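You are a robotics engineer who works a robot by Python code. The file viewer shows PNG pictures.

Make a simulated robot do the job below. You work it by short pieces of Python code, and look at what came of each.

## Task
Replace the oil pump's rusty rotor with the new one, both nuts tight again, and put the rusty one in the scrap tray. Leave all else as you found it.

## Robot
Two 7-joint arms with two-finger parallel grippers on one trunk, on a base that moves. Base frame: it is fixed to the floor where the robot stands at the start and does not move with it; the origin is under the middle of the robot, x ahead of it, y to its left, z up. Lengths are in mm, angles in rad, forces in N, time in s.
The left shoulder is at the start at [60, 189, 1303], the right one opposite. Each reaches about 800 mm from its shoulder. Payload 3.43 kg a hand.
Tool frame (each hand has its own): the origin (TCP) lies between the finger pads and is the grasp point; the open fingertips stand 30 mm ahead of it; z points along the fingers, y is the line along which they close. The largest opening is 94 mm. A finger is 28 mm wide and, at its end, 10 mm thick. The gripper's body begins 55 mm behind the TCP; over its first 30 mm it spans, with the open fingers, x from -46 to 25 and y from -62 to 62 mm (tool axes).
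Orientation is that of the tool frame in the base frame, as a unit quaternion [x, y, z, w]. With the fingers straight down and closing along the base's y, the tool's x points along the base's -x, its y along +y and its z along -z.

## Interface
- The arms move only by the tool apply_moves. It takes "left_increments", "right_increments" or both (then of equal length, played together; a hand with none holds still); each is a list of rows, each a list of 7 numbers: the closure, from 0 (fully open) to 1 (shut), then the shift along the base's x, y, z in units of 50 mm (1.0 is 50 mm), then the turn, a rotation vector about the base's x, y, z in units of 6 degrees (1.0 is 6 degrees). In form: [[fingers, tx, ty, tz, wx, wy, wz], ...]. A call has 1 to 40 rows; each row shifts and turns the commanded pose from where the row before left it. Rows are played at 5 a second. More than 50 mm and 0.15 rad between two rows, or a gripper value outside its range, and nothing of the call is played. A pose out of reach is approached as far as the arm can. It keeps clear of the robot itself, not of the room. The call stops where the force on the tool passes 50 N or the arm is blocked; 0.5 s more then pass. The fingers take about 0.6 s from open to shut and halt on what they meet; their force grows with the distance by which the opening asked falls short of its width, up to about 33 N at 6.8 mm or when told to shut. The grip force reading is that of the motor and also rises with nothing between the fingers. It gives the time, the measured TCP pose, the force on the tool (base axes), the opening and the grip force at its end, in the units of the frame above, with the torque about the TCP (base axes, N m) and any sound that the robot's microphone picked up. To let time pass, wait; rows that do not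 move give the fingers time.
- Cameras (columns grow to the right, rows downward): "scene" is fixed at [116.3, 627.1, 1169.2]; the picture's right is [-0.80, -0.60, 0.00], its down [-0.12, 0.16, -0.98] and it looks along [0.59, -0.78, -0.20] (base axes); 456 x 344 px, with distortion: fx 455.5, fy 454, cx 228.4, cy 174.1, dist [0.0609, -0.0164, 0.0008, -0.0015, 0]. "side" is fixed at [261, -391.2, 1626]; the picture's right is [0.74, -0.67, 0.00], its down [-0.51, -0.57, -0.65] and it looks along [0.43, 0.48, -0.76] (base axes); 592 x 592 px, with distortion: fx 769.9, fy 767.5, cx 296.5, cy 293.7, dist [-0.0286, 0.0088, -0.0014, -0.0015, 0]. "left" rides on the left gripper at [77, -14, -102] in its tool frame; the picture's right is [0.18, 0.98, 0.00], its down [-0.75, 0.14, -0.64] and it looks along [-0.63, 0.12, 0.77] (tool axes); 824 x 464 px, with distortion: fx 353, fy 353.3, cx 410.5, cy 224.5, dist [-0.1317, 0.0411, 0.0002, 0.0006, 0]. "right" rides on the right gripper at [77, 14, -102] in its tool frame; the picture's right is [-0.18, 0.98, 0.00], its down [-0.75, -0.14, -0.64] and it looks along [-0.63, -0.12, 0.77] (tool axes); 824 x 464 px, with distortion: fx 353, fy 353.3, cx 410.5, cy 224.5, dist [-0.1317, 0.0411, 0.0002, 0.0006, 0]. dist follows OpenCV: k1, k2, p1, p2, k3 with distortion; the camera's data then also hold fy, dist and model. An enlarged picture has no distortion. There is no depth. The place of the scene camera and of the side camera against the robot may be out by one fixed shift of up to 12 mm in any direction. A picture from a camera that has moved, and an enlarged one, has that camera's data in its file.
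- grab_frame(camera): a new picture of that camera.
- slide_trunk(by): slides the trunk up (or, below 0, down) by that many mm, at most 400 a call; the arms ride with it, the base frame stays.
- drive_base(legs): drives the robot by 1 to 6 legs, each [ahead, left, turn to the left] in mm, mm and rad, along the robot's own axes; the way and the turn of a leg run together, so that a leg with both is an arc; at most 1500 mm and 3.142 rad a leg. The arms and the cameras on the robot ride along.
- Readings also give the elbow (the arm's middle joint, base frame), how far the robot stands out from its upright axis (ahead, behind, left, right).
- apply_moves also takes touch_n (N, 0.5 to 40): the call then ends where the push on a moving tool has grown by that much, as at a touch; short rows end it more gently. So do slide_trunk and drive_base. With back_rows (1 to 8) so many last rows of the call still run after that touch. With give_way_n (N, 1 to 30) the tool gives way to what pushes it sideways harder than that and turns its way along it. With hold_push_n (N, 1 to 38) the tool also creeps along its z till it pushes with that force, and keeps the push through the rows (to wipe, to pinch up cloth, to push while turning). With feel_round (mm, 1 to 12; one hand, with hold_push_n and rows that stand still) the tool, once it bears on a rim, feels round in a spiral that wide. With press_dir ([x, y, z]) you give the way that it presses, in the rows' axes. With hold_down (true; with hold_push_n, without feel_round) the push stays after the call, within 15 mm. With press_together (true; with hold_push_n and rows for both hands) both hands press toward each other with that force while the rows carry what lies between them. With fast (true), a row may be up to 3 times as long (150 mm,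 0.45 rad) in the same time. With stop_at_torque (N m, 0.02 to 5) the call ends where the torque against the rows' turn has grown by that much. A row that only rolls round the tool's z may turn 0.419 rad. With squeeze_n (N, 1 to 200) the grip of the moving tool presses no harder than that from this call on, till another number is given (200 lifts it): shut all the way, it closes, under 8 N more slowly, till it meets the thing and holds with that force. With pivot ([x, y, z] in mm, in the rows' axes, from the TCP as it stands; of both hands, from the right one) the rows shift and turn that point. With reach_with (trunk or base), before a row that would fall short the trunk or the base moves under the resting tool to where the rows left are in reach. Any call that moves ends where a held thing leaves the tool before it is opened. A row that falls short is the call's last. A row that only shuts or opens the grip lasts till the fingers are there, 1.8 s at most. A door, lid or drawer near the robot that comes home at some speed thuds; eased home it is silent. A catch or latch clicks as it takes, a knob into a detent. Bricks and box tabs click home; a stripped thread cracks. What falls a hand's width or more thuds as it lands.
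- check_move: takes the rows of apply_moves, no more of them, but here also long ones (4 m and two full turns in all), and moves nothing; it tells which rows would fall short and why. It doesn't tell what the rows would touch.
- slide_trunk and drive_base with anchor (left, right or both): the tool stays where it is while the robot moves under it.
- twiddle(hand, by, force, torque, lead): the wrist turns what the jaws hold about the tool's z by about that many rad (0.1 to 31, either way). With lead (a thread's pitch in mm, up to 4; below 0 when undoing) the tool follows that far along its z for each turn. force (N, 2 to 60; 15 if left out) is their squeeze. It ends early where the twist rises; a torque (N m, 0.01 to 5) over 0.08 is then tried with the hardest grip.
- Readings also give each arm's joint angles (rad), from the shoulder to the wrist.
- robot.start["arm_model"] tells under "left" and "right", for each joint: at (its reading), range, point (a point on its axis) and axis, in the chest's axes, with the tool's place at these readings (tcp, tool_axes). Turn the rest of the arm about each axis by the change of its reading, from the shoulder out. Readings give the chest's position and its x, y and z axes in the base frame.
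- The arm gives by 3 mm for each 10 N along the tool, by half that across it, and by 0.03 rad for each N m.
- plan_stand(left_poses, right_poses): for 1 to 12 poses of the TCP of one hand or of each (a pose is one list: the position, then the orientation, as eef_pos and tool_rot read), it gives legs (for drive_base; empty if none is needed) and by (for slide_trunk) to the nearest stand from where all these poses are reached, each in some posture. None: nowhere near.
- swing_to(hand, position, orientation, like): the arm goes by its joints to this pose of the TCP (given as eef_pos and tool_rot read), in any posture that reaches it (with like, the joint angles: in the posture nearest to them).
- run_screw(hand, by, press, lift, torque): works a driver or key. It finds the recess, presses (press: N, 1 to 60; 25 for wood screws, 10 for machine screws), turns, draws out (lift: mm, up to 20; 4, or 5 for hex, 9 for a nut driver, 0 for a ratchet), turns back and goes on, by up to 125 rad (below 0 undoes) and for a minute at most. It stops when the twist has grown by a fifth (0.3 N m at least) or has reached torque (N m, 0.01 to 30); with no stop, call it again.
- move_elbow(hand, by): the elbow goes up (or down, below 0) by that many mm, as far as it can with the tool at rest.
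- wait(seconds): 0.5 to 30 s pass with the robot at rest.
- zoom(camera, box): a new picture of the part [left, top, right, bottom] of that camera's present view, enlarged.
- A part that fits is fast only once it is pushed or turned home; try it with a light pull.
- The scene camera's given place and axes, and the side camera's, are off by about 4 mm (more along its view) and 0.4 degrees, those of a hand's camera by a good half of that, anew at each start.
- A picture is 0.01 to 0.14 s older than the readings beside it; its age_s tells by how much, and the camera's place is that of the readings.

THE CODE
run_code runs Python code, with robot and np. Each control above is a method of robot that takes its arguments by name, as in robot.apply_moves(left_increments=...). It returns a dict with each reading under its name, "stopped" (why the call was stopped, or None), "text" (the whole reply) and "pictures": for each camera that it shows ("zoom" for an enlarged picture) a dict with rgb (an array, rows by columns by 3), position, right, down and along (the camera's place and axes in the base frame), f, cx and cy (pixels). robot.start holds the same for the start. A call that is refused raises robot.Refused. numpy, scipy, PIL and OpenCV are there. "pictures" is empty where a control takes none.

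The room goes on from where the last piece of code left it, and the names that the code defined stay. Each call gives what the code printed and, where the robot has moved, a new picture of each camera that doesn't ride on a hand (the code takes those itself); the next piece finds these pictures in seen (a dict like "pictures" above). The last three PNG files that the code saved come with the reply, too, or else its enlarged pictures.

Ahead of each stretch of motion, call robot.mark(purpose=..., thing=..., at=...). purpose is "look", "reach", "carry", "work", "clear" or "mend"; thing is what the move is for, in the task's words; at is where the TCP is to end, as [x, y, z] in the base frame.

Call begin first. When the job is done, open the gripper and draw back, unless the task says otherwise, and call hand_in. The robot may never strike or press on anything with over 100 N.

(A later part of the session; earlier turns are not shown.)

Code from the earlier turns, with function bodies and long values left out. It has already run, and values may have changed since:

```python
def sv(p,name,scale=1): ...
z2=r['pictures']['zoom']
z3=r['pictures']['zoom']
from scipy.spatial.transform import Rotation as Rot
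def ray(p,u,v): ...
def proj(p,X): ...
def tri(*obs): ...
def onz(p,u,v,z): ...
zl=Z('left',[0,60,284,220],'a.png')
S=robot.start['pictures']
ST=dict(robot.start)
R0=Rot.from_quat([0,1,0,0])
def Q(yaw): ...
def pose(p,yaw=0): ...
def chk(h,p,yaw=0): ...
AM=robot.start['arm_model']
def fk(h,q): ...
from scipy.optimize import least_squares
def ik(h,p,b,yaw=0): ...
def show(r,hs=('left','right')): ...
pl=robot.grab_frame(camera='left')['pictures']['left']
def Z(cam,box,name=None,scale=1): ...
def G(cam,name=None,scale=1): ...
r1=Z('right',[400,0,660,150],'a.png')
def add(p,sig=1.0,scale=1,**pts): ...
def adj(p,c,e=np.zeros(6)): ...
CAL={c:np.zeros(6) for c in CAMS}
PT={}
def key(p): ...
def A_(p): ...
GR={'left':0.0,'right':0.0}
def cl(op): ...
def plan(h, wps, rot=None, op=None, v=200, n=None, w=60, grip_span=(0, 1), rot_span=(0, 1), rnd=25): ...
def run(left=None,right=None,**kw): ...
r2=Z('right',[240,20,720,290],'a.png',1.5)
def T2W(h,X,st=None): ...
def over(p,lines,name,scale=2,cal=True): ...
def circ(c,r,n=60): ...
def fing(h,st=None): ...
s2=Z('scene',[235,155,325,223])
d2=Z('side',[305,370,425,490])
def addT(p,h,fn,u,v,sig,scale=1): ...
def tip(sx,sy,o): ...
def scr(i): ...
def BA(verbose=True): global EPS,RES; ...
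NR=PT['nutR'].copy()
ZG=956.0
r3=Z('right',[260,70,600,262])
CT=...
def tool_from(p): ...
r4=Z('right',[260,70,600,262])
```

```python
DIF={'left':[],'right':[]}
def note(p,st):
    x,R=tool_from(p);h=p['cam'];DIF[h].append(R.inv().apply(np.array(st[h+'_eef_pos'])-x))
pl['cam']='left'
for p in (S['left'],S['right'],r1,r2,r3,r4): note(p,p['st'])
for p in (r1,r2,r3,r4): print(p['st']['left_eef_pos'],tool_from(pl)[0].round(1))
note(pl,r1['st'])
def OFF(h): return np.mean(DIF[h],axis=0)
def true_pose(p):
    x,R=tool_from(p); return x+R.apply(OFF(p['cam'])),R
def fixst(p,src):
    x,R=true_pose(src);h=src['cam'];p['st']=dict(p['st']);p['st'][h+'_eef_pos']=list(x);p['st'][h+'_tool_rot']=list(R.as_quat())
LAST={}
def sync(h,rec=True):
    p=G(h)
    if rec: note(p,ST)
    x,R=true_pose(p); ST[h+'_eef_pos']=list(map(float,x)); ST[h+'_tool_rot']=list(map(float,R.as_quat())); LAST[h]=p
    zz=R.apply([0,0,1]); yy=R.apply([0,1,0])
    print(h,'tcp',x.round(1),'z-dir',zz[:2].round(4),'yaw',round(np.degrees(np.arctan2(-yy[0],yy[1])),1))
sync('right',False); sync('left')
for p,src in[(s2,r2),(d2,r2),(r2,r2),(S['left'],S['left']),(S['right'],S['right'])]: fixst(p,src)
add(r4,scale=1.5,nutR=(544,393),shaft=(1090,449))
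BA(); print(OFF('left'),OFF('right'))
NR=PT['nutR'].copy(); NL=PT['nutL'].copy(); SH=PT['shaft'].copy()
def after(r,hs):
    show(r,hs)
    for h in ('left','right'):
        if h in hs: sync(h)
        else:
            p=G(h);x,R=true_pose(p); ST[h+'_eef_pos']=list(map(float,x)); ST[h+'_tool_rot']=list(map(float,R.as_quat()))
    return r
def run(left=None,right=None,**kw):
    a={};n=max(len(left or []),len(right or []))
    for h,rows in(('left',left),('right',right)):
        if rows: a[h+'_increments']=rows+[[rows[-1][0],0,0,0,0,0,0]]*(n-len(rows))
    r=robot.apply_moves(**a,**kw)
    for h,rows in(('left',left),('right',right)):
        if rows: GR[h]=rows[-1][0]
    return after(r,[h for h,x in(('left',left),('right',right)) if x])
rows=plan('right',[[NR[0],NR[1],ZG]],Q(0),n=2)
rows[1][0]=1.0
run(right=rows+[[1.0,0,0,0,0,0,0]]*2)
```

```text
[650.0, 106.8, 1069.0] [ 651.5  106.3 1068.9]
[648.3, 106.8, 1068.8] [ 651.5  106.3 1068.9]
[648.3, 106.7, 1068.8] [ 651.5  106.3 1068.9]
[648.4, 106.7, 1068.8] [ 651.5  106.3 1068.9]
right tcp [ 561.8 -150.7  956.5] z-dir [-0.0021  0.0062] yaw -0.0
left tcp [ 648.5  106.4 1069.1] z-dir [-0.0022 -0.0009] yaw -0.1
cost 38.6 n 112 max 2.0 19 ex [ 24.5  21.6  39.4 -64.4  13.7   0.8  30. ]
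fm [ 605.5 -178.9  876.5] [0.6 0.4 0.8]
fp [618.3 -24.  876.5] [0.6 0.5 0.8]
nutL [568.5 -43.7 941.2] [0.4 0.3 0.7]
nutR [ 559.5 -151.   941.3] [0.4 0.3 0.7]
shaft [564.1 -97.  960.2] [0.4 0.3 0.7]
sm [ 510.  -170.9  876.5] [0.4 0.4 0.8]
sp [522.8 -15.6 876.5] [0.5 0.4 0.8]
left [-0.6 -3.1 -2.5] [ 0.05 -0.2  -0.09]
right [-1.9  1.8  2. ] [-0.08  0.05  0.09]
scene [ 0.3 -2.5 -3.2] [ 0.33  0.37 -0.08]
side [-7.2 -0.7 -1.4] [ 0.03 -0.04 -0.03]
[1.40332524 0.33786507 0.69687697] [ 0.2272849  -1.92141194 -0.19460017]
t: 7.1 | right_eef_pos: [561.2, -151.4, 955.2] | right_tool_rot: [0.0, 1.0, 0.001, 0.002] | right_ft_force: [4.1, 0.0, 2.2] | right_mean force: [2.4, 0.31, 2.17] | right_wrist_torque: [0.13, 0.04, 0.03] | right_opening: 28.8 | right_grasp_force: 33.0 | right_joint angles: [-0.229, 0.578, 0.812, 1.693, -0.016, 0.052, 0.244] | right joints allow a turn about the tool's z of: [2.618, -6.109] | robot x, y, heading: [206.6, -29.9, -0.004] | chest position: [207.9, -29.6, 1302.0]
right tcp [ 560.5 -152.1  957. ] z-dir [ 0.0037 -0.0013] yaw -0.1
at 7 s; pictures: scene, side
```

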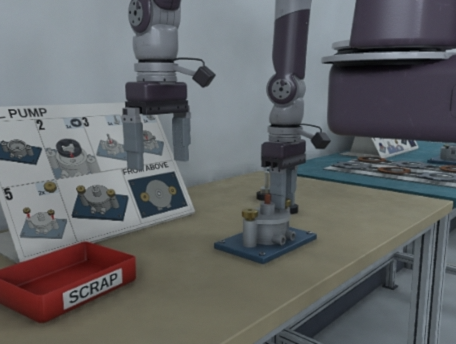

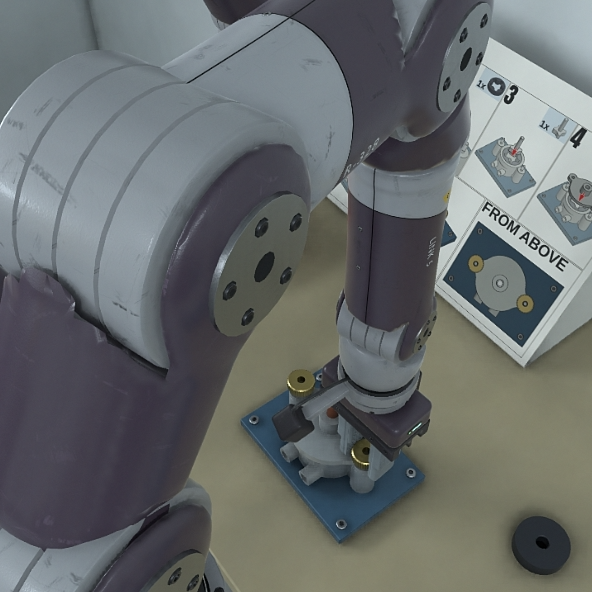

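```python
sA=Z('scene',[238,180,314,237])
robot.mark(purpose='work',thing='right nut of the oil pump',at=[float(NR[0]),float(NR[1]),ZG+9])
r=robot.twiddle(hand='right',by=-6.3,force=33,torque=1.0,lead=-1.5); after(r,['right'])
sB=Z('scene',[238,180,314,237])
sv(np.hstack([sA['rgb'],sB['rgb']]),'a.png',1.6)
r5=Z('right',[260,70,600,262]); over(r5,[[NR]],'b.png',1.2)
```

```text
t: 18.5 | right_eef_pos: [558.2, -149.8, 958.2] | right_tool_rot: [1.0, 0.014, -0.003, 0.005] | right_ft_force: [0.8, 0.0, -0.1] | right_mean force: [-0.23, -0.35, -1.28] | right_wrist_torque: [-0.03, -0.02, 0.0] | right_opening: 45.0 | right_grasp_force: 0.2 | right_joint angles: [-0.236, 0.719, 0.562, 1.866, -1.342, 0.007, -1.593] | robot x, y, heading: [206.6, -29.9, -0.004] | chest position: [207.5, -29.5, 1302.0] | fingers rolled: -6.301 | strokes: 3
right tcp [ 558.2 -148.   958.1] z-dir [-0.0082 -0.0089] yaw -178.4
at 19 s; pictures: scene, side, a.png, b.png
```

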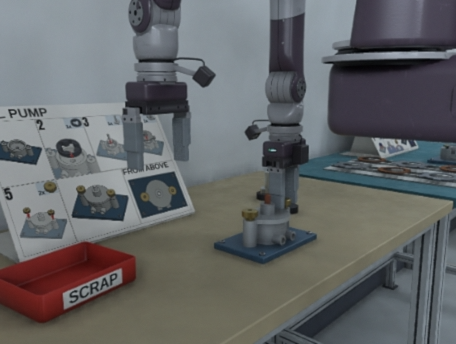

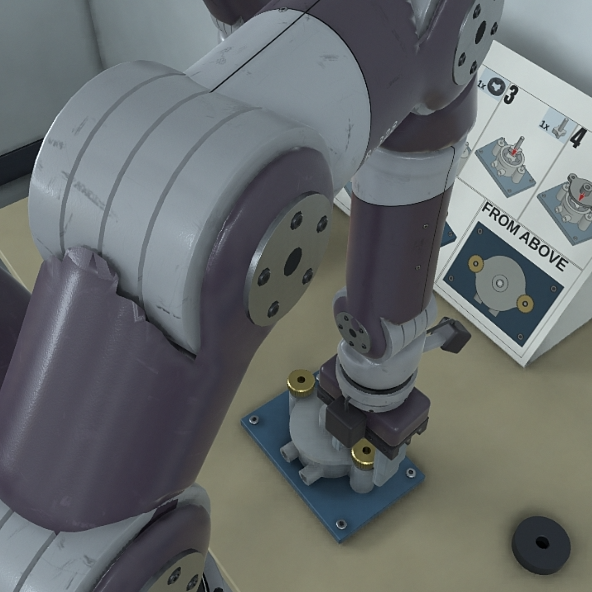

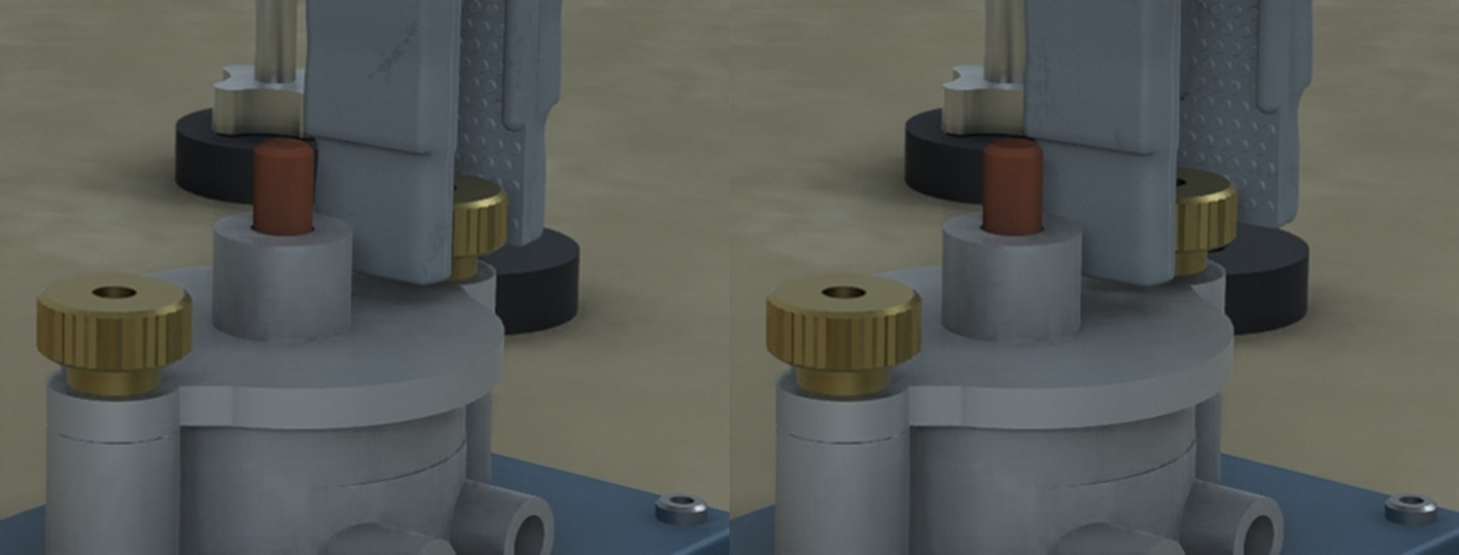

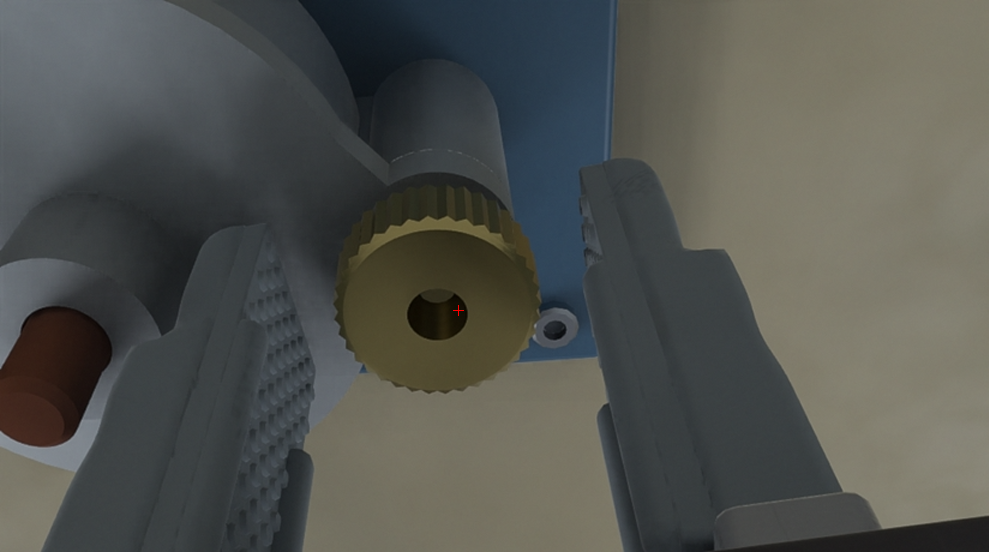

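```python
def OFF(h): return np.array([0,-.4 if h=='right' else .4,0])
for p,src in[(s2,r2),(d2,r2),(r2,r2),(S['left'],S['left']),(S['right'],S['right'])]: fixst(p,src)
add(r5,scale=1.2,shaft=(31,418),sm=(555,329),sig=1.5)
BA(); print(np.round(DIF['right'],1),np.round(DIF['left'],1))
sync('right',False)
NR=PT['nutR'].copy(); NL=PT['nutL'].copy(); SH=PT['shaft'].copy()
print([onz(A_(r5),437.5/1.2,314/1.2,NR[2]+d) for d in (0,1,2)])
over(r5,[[NR],[NR+[0,0,1.2]],[SH],[PT['sm']]]+fing('right'),'b.png',1.2)
sv(np.hstack([sA['rgb'][95:195,265:335],sB['rgb'][95:195,265:335]]),'a.png',8)
dB=Z('side',[335,425,400,490],'c.png',1.3)
```

```text
cost 36.3 n 116 max 1.8 19 ex [ 24.6  21.5  39.1 -64.3  13.7   0.8  30. ]
fm [ 605.5 -177.5  876.7] [0.5 0.4 0.8]
fp [618.3 -22.9 876.7] [0.5 0.5 0.8]
nutL [568.7 -42.5 941.3] [0.4 0.3 0.6]
nutR [ 559.6 -149.5  941.3] [0.3 0.2 0.6]
shaft [564.3 -95.8 960.2] [0.3 0.3 0.6]
sm [ 510.2 -169.4  876.7] [0.3 0.3 0.7]
sp [523.1 -14.6 876.7] [0.4 0.4 0.7]
left [-0.8 -1.5 -1.8] [ 0.16 -0.15 -0.02]
right [-0.4  1.6  2.4] [-0.09  0.05  0.1 ]
scene [-0.1 -2.5 -1.7] [ 0.31  0.35 -0.08]
side [-7.8 -1.2  1.3] [ 0.03 -0.04 -0.01]
[[ 0.4 -2.3 -0.7]
 [ 0.7 -2.5 -0.8]
 [-0.6 -2.   0.8]
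 [ 1.1 -1.3 -0.4]
 [-0.5 -1.5  0. ]
 [-0.6 -1.1  1.9]
 [-0.   0.3  0. ]] [[ 1.2 -0.1  1.1]
 [ 1.5  0.5 -0. ]
 [ 1.5  0.6  1. ]]
right tcp [ 558.2 -149.1  958.2] z-dir [-0.0082 -0.0089] yaw -178.4
[array([ 559.3, -149.3,  941.3]), array([ 559.9, -149.4,  942.3]), array([ 560.6, -149.5,  943.3])]
at 19 s; pictures: b.png, a.png, c.png
```

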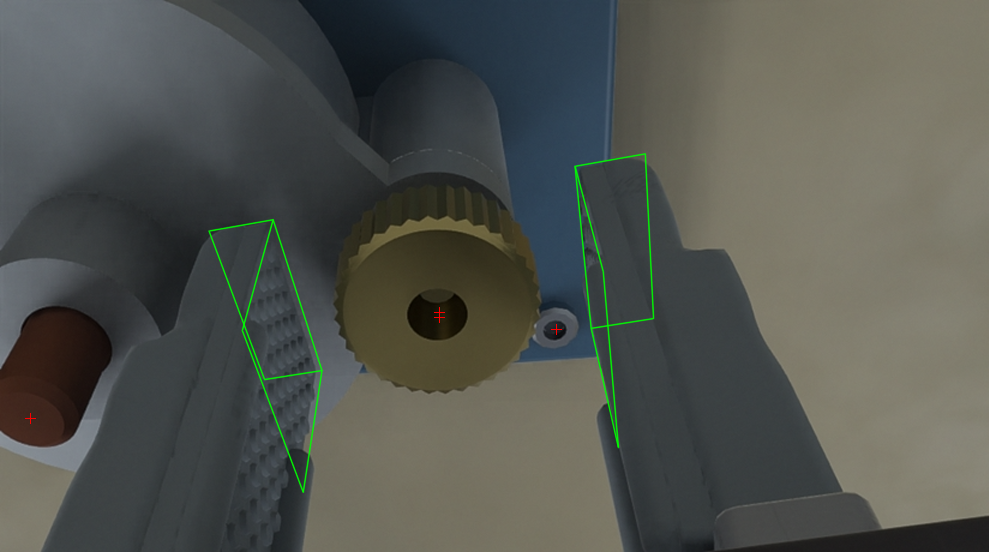

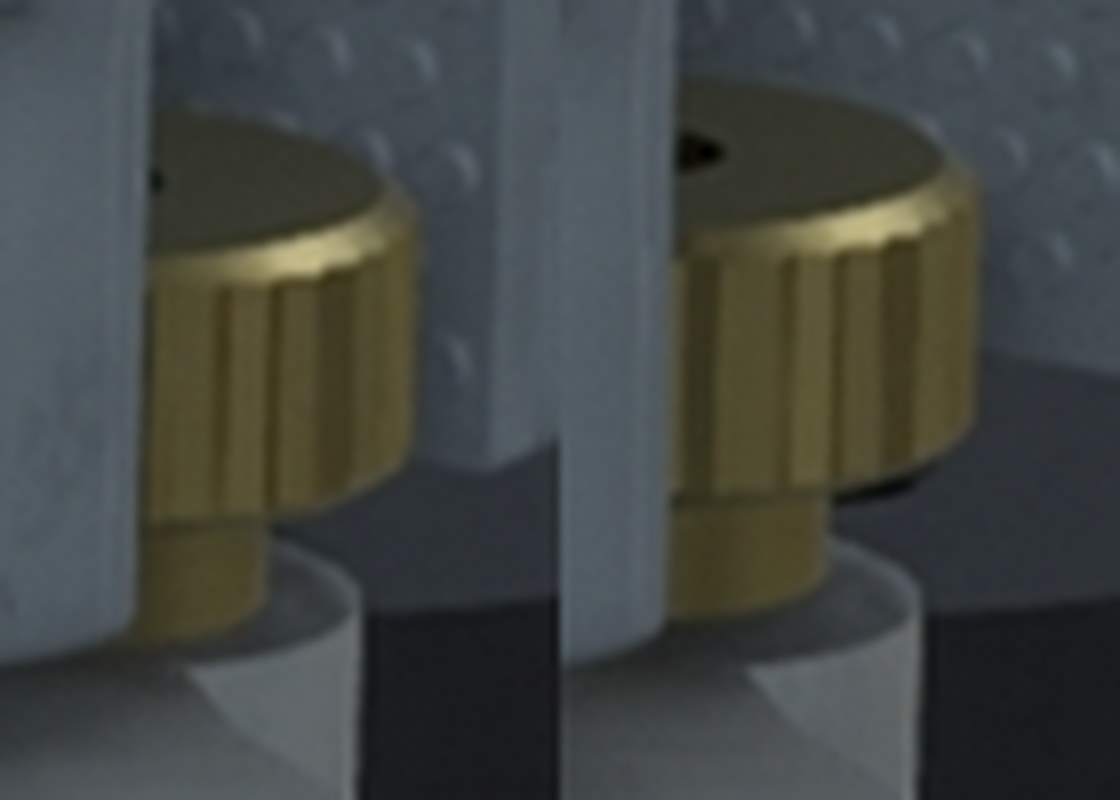

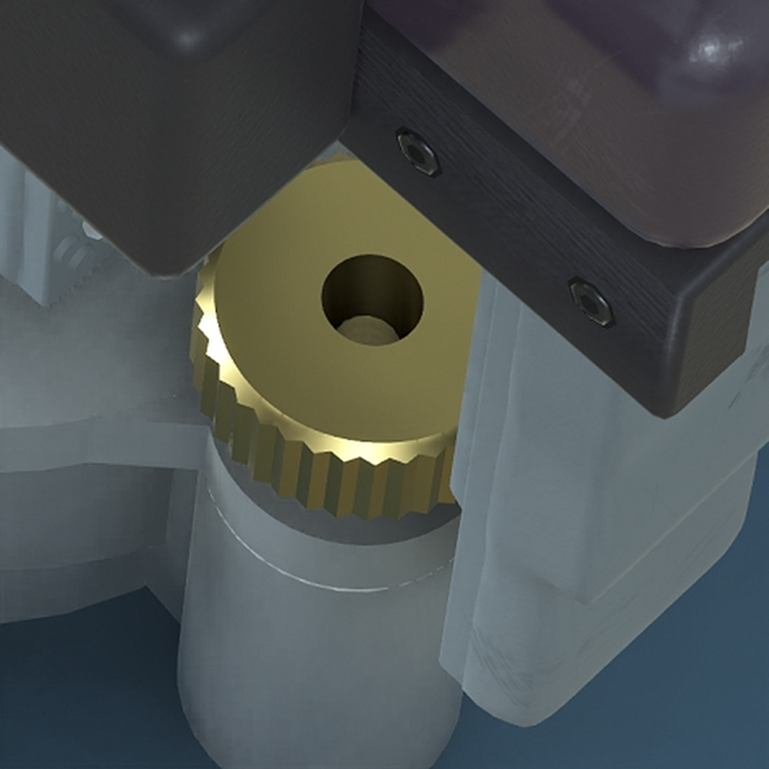

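```python
r=robot.twiddle(hand='right',by=-31,force=20,lead=-1.25); after(r,['right'])
sB=Z('scene',[238,180,314,237],'a.png',2)
r6=Z('right',[260,70,600,262]); over(r6,[[NR],[NR+[0,0,7.5]]],'b.png',1.2)
```

```text
t: 64.2 | right_eef_pos: [559.2, -150.0, 966.6] | right_tool_rot: [0.305, 0.952, -0.005, -0.001] | right_ft_force: [-0.8, -1.4, -0.8] | right_wrist_torque: [0.01, 0.0, 0.05] | right_opening: 29.0 | right_grasp_force: 19.3 | right_joint angles: [-0.237, 0.789, 0.387, 1.988, -2.67, 0.019, -2.756] | robot x, y, heading: [206.6, -29.9, -0.004] | chest position: [207.6, -29.6, 1302.0] | fingers rolled: -21.293 | strokes: 8 | stopped: it has come off its thread and is still held
right tcp [ 559.9 -148.6  965.6] z-dir [-0.0037 -0.0095] yaw -35.5
at 64 s; pictures: scene, side, a.png, b.png
```

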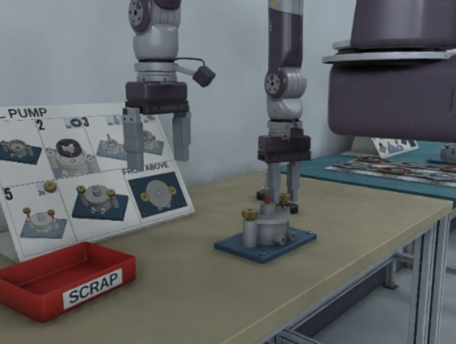

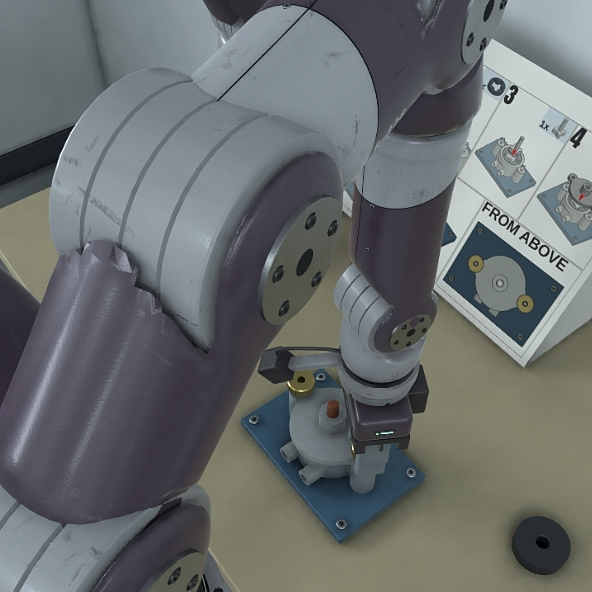

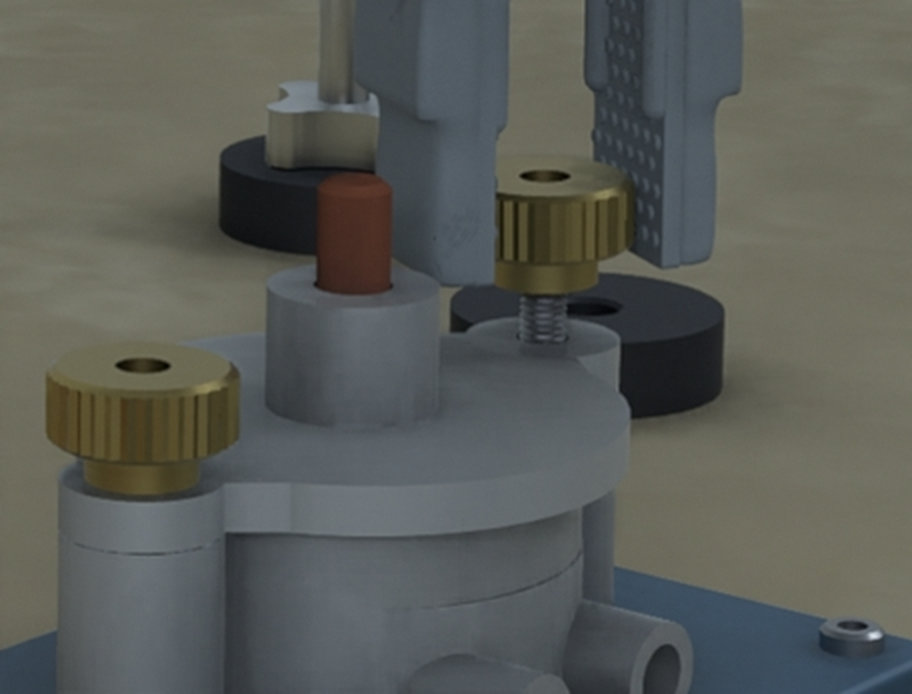

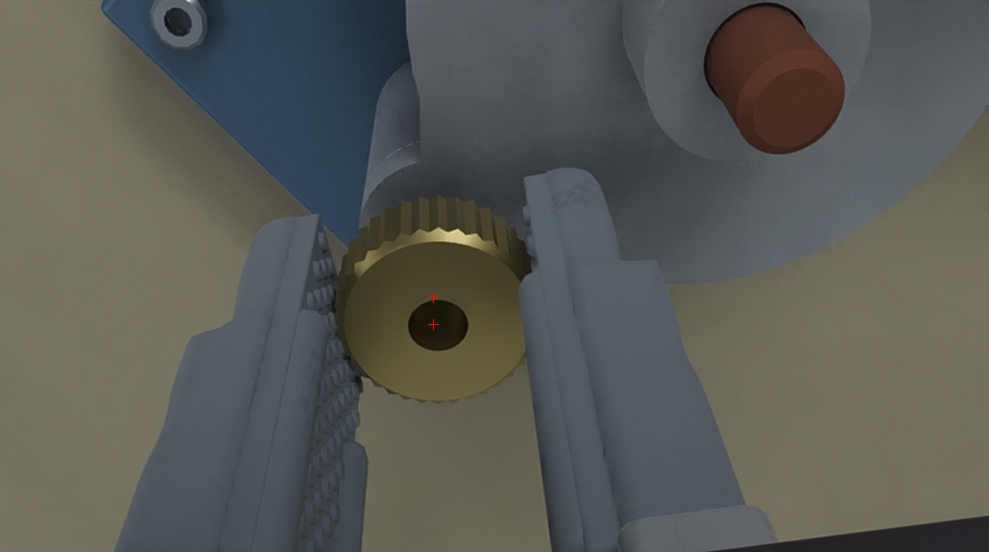

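```python
add(r6,scale=1.2,shaft=(793,109),sm=(178,21),sig=1.5); BA(False)
NR=PT['nutR'].copy(); NL=PT['nutL'].copy(); SH=PT['shaft'].copy(); print(NR,NL,SH)
print('table',tri((A_(z3),224,302),(A_(z2),33,237)),tri((A_(z3),377,228),(A_(z2),308,574),(A_(zl),169,37)))
nt,_=tri((A_(sB),545/2,176/2),(A_(r6),438/1.2,325/1.2)); print('nut top',nt,_)
def W2T(h,X,st=None):
    st=st or ST
    return Rot.from_quat(st[h+'_tool_rot']).inv().apply(np.array(X)-np.array(st[h+'_eef_pos']))
print('in tool',W2T('right',nt))
GR['right']=1.0
x=ST['right_eef_pos']
PR=[545,-285]
rr=plan('right',[[x[0],x[1],x[2]+32],[PR[0],PR[1]+15,x[2]+22],[PR[0],PR[1],903]],Q(-10),v=180,rot_span=(.25,.9),rnd=40)
ll=[[0.,0,0,0,0,0,0]]*3+plan('left',[[NL[0],NL[1],1030],[NL[0],NL[1],990]],Q(-35),op=46,v=200)
print(len(rr),len(ll))
print(robot.check_move(right_increments=rr)['text']); print(robot.check_move(left_increments=ll)['text'])
```

```text
[ 559.63570333 -149.50249038  941.19967339] [568.65542661 -42.49403342 941.22324625] [564.21224818 -95.72946284 960.12905454]
table (array([512.3,  -3.3, 862.1]), [0.3, 0.3]) (array([ 498.4, -179.8,  861.8]), [0.2, 0.1, 0.3])
nut top [ 559.4 -148.2  951.4] [0.0, 0.0]
in tool [ 0.71784503  0.15774209 14.23924003]
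10 12
right hand would fall short: row 6, 7, 8, 9 (row 6: joint 5, 7 at its end (1 is at the shoulder); short by 32.0 mm and 0.105 rad; another posture of the arm reaches the last pose; with reach_with the robot looks for a place from which the rows are in reach)
every row is in reach
at 64 s; pictures: scene, side
```

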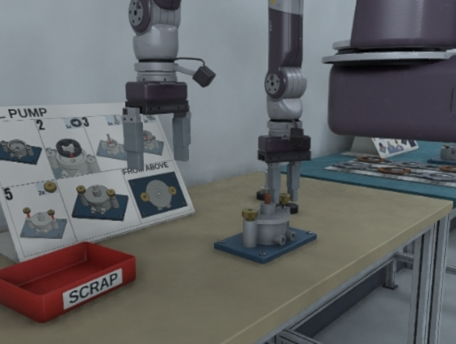

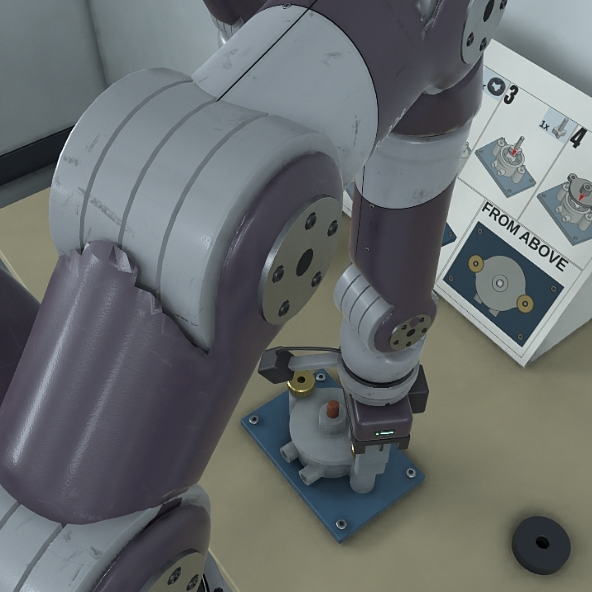

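```python
TZ=862.0
def ik2(h,p,R,q0):
    m=AM[h];rg=np.array(m['range']);b=np.array(ST['chest position']);q0=np.clip(q0,rg[:,0]+.04,rg[:,1]-.04)
    def f(q):
        x,M,_=fk(h,q); return np.r_[x+b-p,300*Rot.from_matrix(M@R.as_matrix().T).as_rotvec(),0.5*(q-q0)]
    s=least_squares(f,q0,bounds=(rg[:,0]+.03,rg[:,1]-.03)); return s.x,np.linalg.norm(s.fun[:6])
PR=[560,-280]
qg,e=ik2('right',np.array([*PR,935]),Q(0),[0.2,0.45,1.1,1.5,0,0.1,-0.2]); print(qg.round(2),e)
q0,e=ik2('right',np.array(ST['right_eef_pos'])+[0,0,32],Rot.from_quat(ST['right_tool_rot']),ST['right_joint angles'])
for t in np.linspace(0,1,6):
    xx,M,_=fk('right',q0+(qg-q0)*t); print((xx+ST['chest position']).round(0),M[:,2].round(2))
robot.mark(purpose='carry',thing='right nut of the oil pump',at=[PR[0],PR[1],894])
x=ST['right_eef_pos']
run(right=plan('right',[[x[0],x[1],x[2]+32]],v=90),squeeze_n=20)
r=robot.swing_to(hand='right',position=[PR[0],PR[1],935],orientation=[0,1,0,0],like=list(map(float,qg))); after(r,['right'])
r7=Z('right',[260,70,600,262],'a.png',1.2); G('right','b.png')
```

```text
[ 0.21  0.51  1.08  1.44 -0.    0.12 -0.21] 0.0001484947557931649
[ 560. -149.  998.] [-0.   -0.01 -1.  ]
[ 581. -177.  989.] [ 0.03 -0.03 -1.  ]
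[ 590. -210.  978.] [ 0.04 -0.05 -1.  ]
[ 586. -240.  965.] [ 0.02 -0.06 -1.  ]
[ 575. -264.  950.] [ 0.   -0.05 -1.  ]
[ 560. -280.  935.] [ 0. -0. -1.]
t: 65.3 | right_eef_pos: [561.0, -149.1, 998.8] | right_tool_rot: [0.304, 0.953, -0.003, 0.0] | right_ft_force: [1.2, -0.6, 0.7] | right_wrist_torque: [-0.02, 0.0, 0.03] | right_opening: 11.9 | right_grasp_force: 0.1 | right_joint angles: [-0.234, 0.892, 0.0, 2.26, -2.611, 0.01, -2.82] | right joints allow a turn about the tool's z of: [6.283, -0.349] | robot x, y, heading: [206.6, -29.9, -0.004] | chest position: [207.6, -29.6, 1302.0] | stopped in row 3 (right hand): the held thing left the tool; the commanded pose is now the measured one
right tcp [ 559.4 -149.6  998.3] z-dir [-0.0025 -0.0077] yaw -35.4
t: 69.2 | right_eef_pos: [560.3, -279.7, 934.2] | right_tool_rot: [-0.001, 1.0, 0.0, -0.003] | right_ft_force: [-0.4, -0.4, 0.3] | right_wrist_torque: [0.01, 0.01, 0.0] | right_opening: 0.0 | right_grasp_force: 8.4 | right_joint angles: [0.202, 0.508, 1.068, 1.459, -0.031, 0.108, -0.173] | robot x, y, heading: [206.6, -29.9, -0.004] | chest position: [207.6, -30.2, 1301.9]
right tcp [ 559.3 -279.1  935.6] z-dir [-0.0037 -0.0018] yaw 0.1
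at 69 s; pictures: scene, side, a.png, b.png
```

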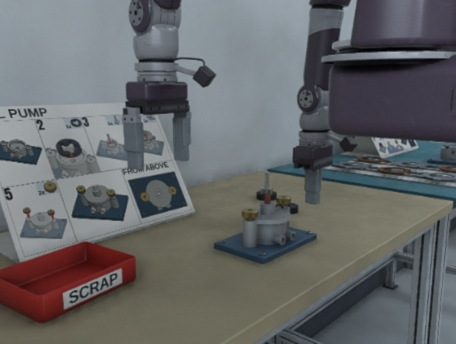

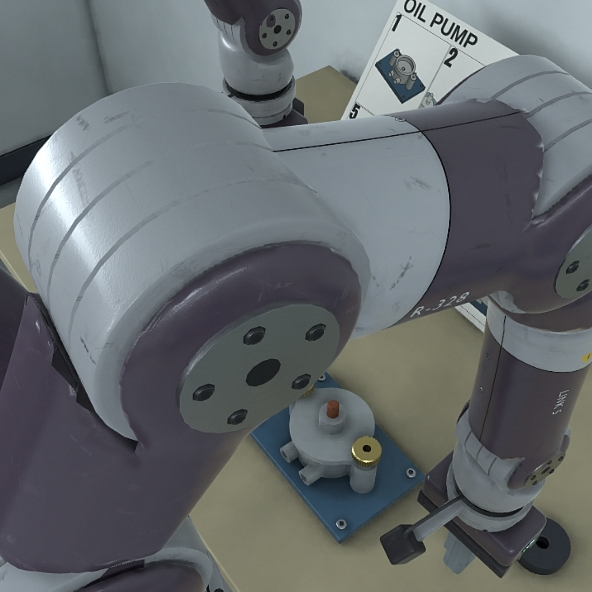

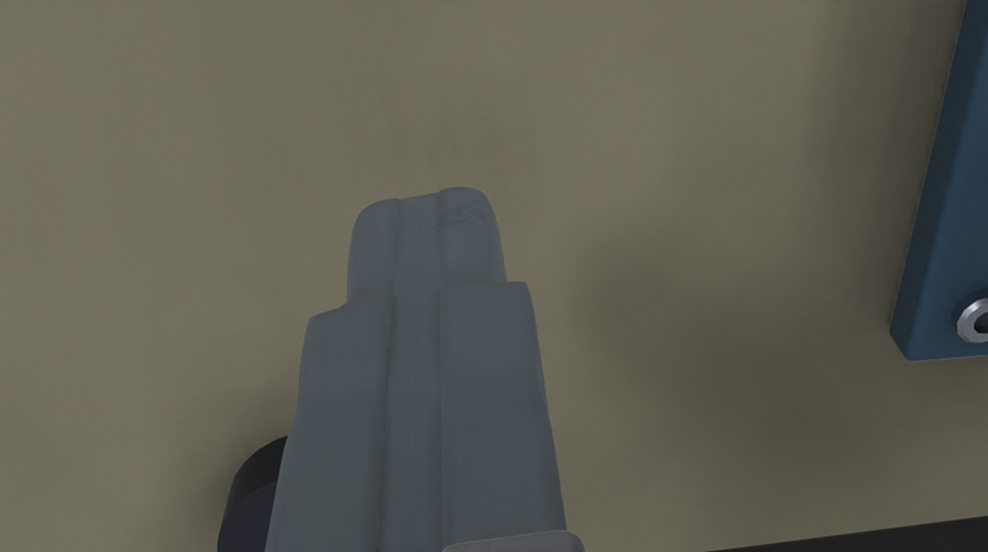

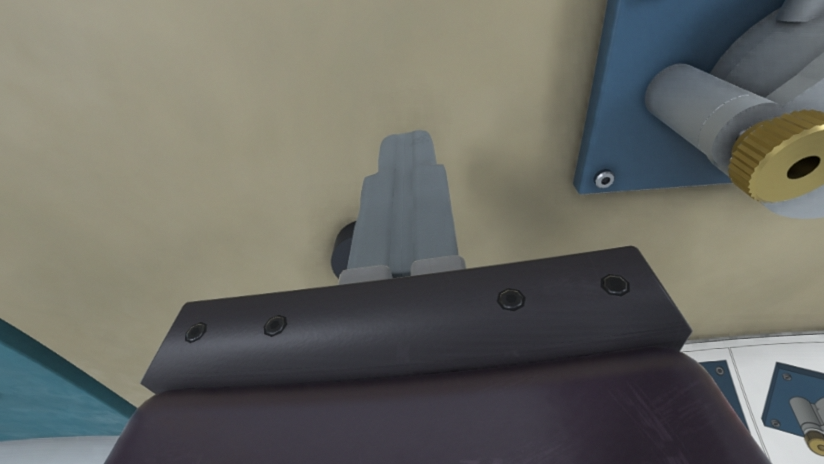

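```python
sC=Z('scene',[238,180,314,237],'a.png',2)
dC=Z('side',[335,425,400,490],'c.png',1.3)
r8=Z('right',[620,60,824,220],'b.png',1.2)
```

```text
at 69 s; pictures: a.png, c.png, b.png
```

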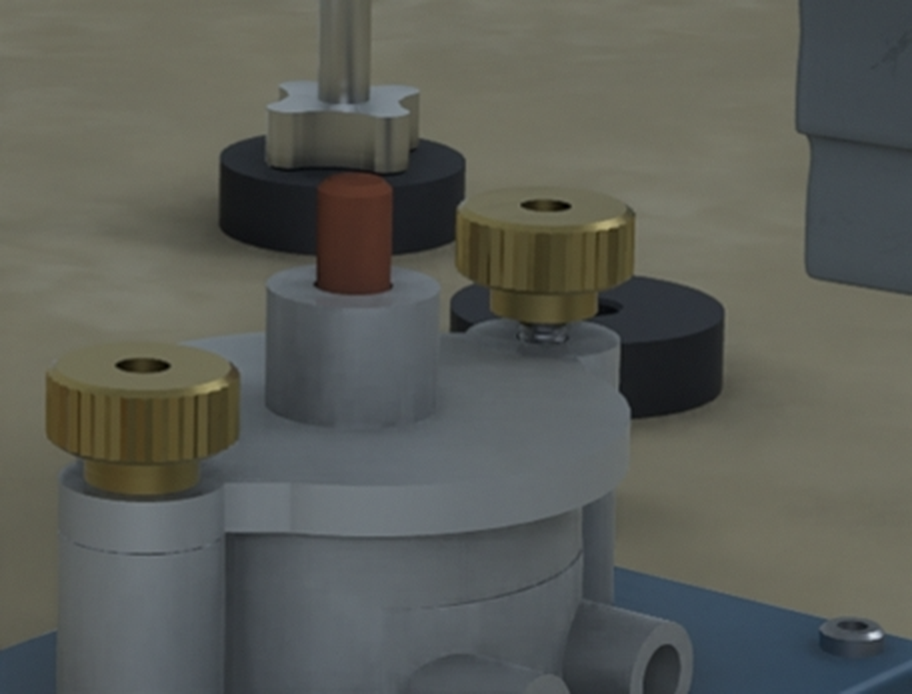

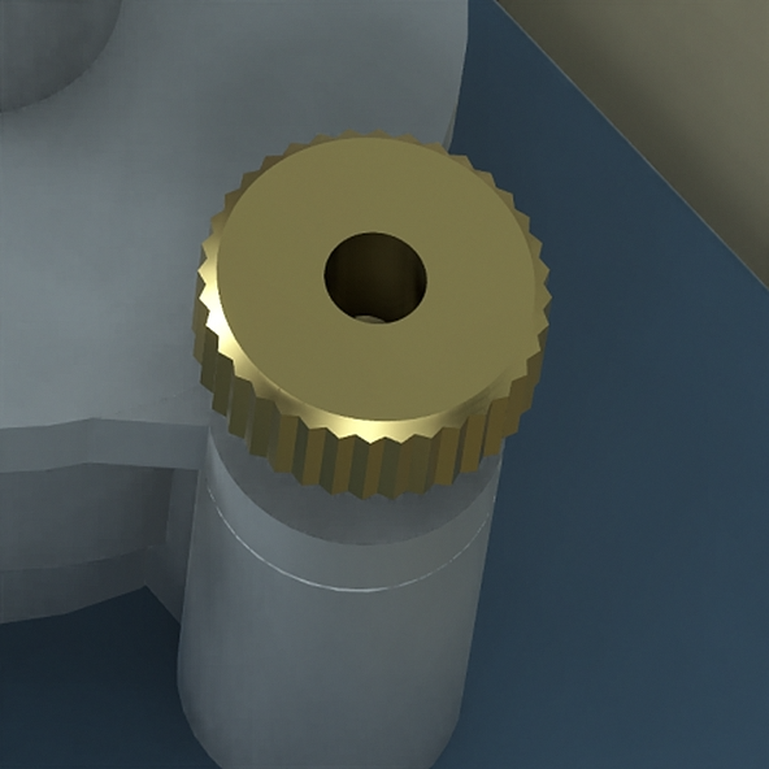

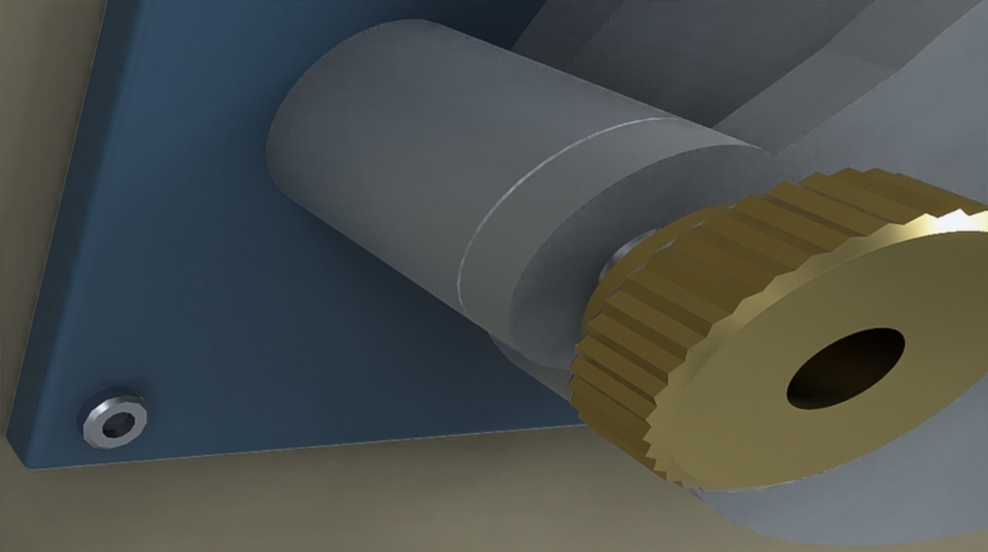

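```python
def ok(r):
    if r['stopped']: raise RuntimeError('stopped: '+str(r['stopped']))
    return r
robot.mark(purpose='mend',thing='right nut of the oil pump',at=[float(NR[0]),float(NR[1]),961])
ok(run(right=plan('right',[[559.5,-262,1002],[NR[0],NR[1],1002],[NR[0],NR[1],961]],Q(0),op=44,v=190,grip_span=(0,.5),rnd=30),squeeze_n=200))
r9=Z('right',[260,70,600,262]); over(r9,[[NR+[0,0,5]]]+fing('right'),'b.png',1.2)
```

```text
t: 71.3 | right_eef_pos: [559.6, -150.9, 961.2] | right_tool_rot: [0.0, 1.0, 0.0, 0.002] | right_ft_force: [-0.2, 0.8, -0.2] | right_wrist_torque: [0.02, 0.04, -0.02] | right_opening: 44.2 | right_grasp_force: 0.2 | right_joint angles: [-0.23, 0.428, 1.031, 1.543, -0.01, 0.136, 0.243] | right joints allow a turn about the tool's z of: [2.793, -3.142] | robot x, y, heading: [206.6, -29.9, -0.004] | chest position: [207.5, -29.7, 1301.9]
right tcp [ 561.  -150.2  962.2] z-dir [ 0.0024 -0.0015] yaw -0.2
at 71 s; pictures: scene, side, b.png
```

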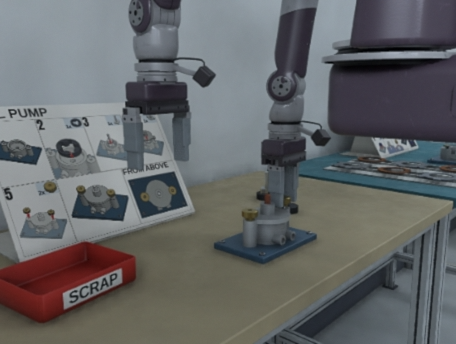

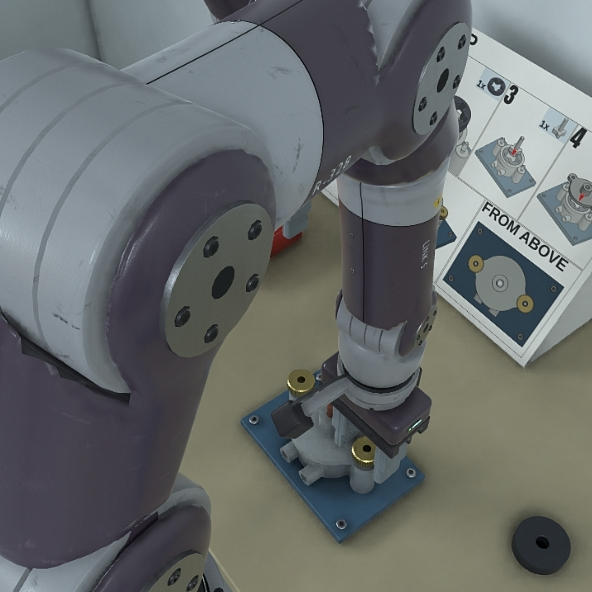

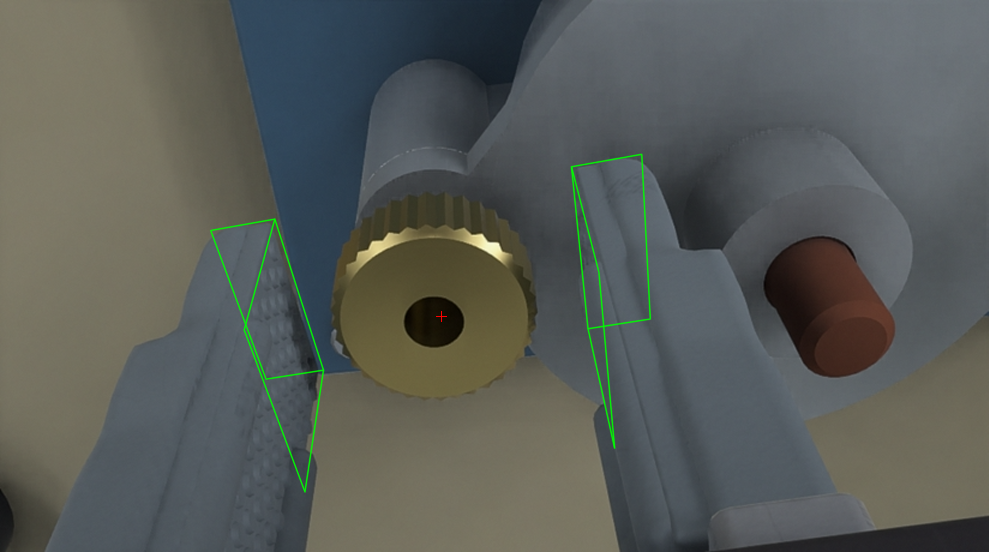

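```python
def sync(h,rec=True,quiet=False):
    p=G(h)
    x,R=true_pose(p); x=(x+np.array(RAW[h+'_eef_pos']))/2
    ST[h+'_eef_pos']=list(map(float,x)); ST[h+'_tool_rot']=list(map(float,R.as_quat())); LAST[h]=p
    zz=R.apply([0,0,1]); yy=R.apply([0,1,0])
    if not quiet: print('  ',h,'tcp',x.round(1),'z-dir',zz[:2].round(4),'yaw',round(np.degrees(np.arctan2(-yy[0],yy[1])),1))
RAW={}
def after(r,hs):
    RAW.update({k:v for k,v in r.items() if k!='pictures'}); show(r,hs)
    for h in ('left','right'): sync(h,quiet=h not in hs)
    return r
def toolcam(p):
    # the picture's camera expressed in its own tool frame (free of pose noise)
    q=adj(p,CAL[p['cam']]); x,R=true_pose(p); q['position']=R.inv().apply(q['position']-x)
    for k in('right','down','along'): q[k]=R.inv().apply(q[k])
    return q
ok(run(right=[[1.0,0,0,0,0,0,0]]))
x=ST['right_eef_pos']
r=run(right=[[1.0,0,0,.08,0,0,0]]*4,touch_n=8)
r10=Z('right',[260,70,600,262],'b.png',1.2); sD=Z('scene',[238,180,314,237],'a.png',2)
```

```text
t: 72.1 | right_eef_pos: [559.6, -151.4, 960.8] | right_tool_rot: [0.0, 1.0, 0.0, 0.002] | right_ft_force: [0.5, -1.3, 0.3] | right_mean force: [0.48, -0.64, 0.05] | right_wrist_torque: [-0.02, 0.0, 0.02] | right_opening: 29.0 | right_grasp_force: 33.0 | right_joint angles: [-0.23, 0.428, 1.031, 1.543, -0.012, 0.134, 0.244] | right joints allow a turn about the tool's z of: [2.793, -3.142] | robot x, y, heading: [206.6, -29.9, -0.004] | chest position: [207.8, -29.9, 1301.8]
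   right tcp [ 560.3 -151.   961.3] z-dir [ 0.0019 -0.0017] yaw -0.2
t: 73.1 | right_eef_pos: [559.7, -151.0, 960.8] | right_tool_rot: [0.0, 1.0, 0.0, 0.001] | right_ft_force: [-0.6, -0.4, 2.1] | right_wrist_torque: [0.0, 0.01, 0.01] | right_opening: 29.0 | right_grasp_force: 33.2 | right_joint angles: [-0.23, 0.431, 1.03, 1.541, -0.009, 0.136, 0.239] | right joints allow a turn about the tool's z of: [5.585, -3.142] | robot x, y, heading: [206.5, -29.9, -0.004] | chest position: [207.6, -29.7, 1302.0] | stopped in row 3 (right hand): the force on the tool changed by as much as was asked; the commanded pose now lies on the row's line, as far along as the tool got
   right tcp [ 560.4 -150.6  961.3] z-dir [ 0.0007 -0.0015] yaw -0.1
at 73 s; pictures: scene, side, b.png, a.png
```

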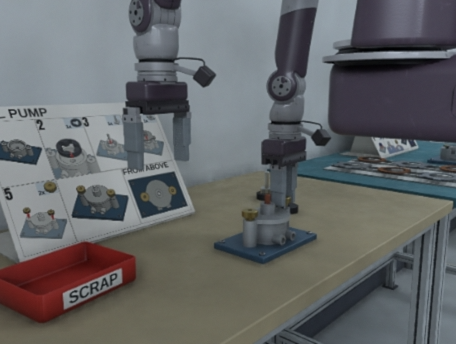

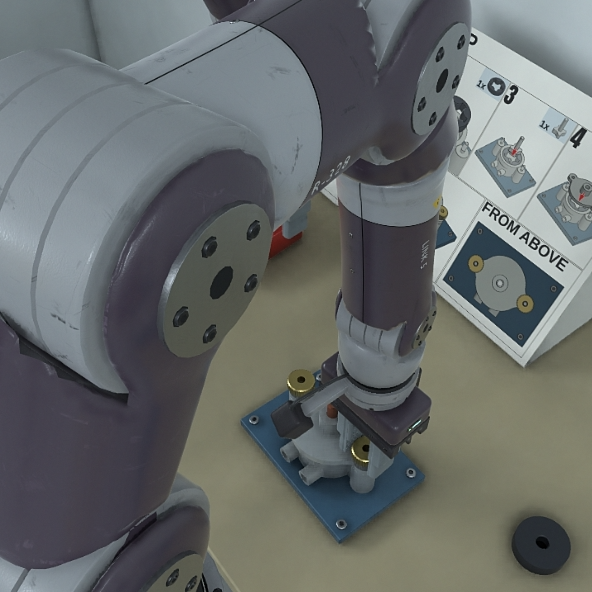

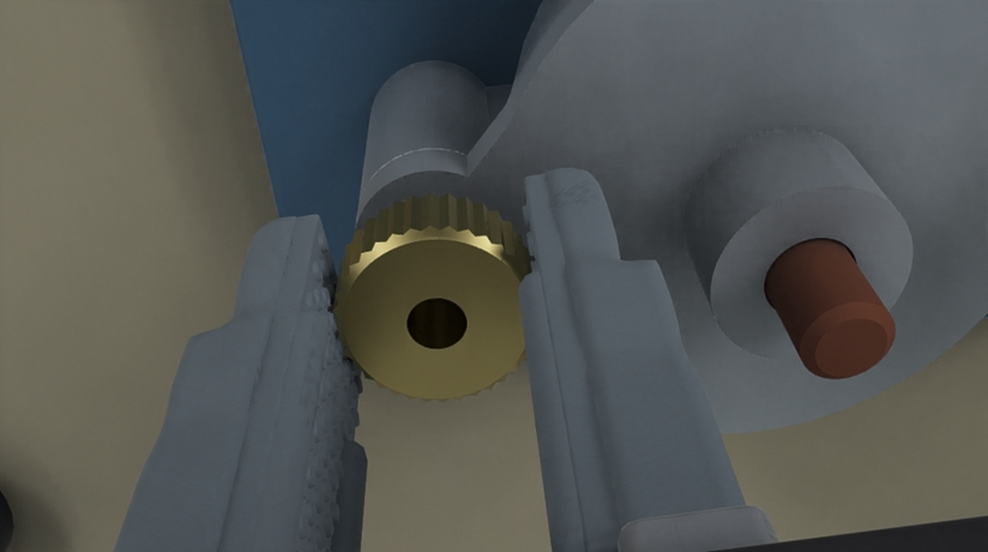

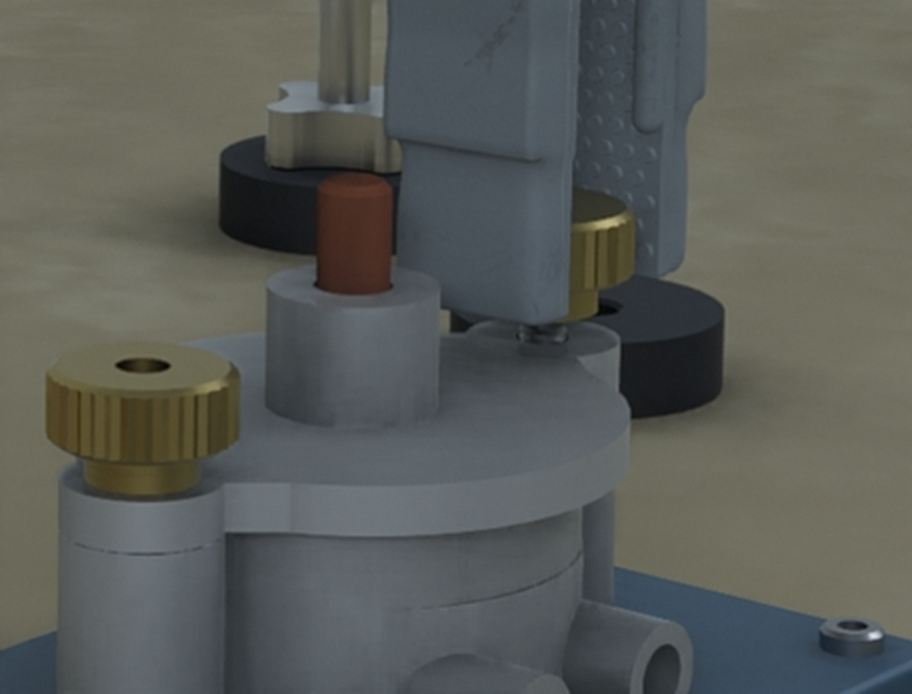

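```python
x=ST['right_eef_pos']
ok(run(right=[[1.0,0,0,.004,0,0,1.25]]*12))
r=run(right=[[1.0,0,0,.08,0,0,0]]*3,touch_n=8)
r10=Z('right',[260,70,600,262],'b.png',1.2); sD=Z('scene',[238,180,314,237],'a.png',2)
```

```text
t: 75.9 | right_eef_pos: [560.2, -149.1, 963.8] | right_tool_rot: [0.707, -0.707, 0.0, 0.002] | right_ft_force: [0.2, -2.1, -1.6] | right_wrist_torque: [-0.09, 0.01, -0.02] | right_opening: 29.0 | right_grasp_force: 32.8 | right_joint angles: [-0.234, 0.408, 1.054, 1.525, -0.012, 0.159, -1.325] | right joints allow a turn about the tool's z of: [6.283, -1.571] | robot x, y, heading: [206.6, -29.9, -0.004] | chest position: [207.6, -29.8, 1301.6]
   right tcp [ 560.2 -149.   963.2] z-dir [-0.0057 -0.0037] yaw 90.0
t: 77.0 | right_eef_pos: [560.6, -150.4, 975.3] | right_tool_rot: [-0.707, 0.708, 0.001, -0.001] | right_ft_force: [0.3, 0.8, -0.7] | right_wrist_torque: [0.01, 0.0, 0.01] | right_opening: 29.0 | right_grasp_force: 32.9 | right_joint angles: [-0.232, 0.368, 1.042, 1.553, -0.007, 0.178, -1.33] | right joints allow a turn about the tool's z of: [6.283, -1.571] | robot x, y, heading: [206.6, -29.9, -0.004] | chest position: [207.6, -29.7, 1301.6]
   right tcp [ 560.1 -149.4  975.7] z-dir [-0.0044 -0.0007] yaw 89.8
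at 77 s; pictures: scene, side, b.png, a.png
```

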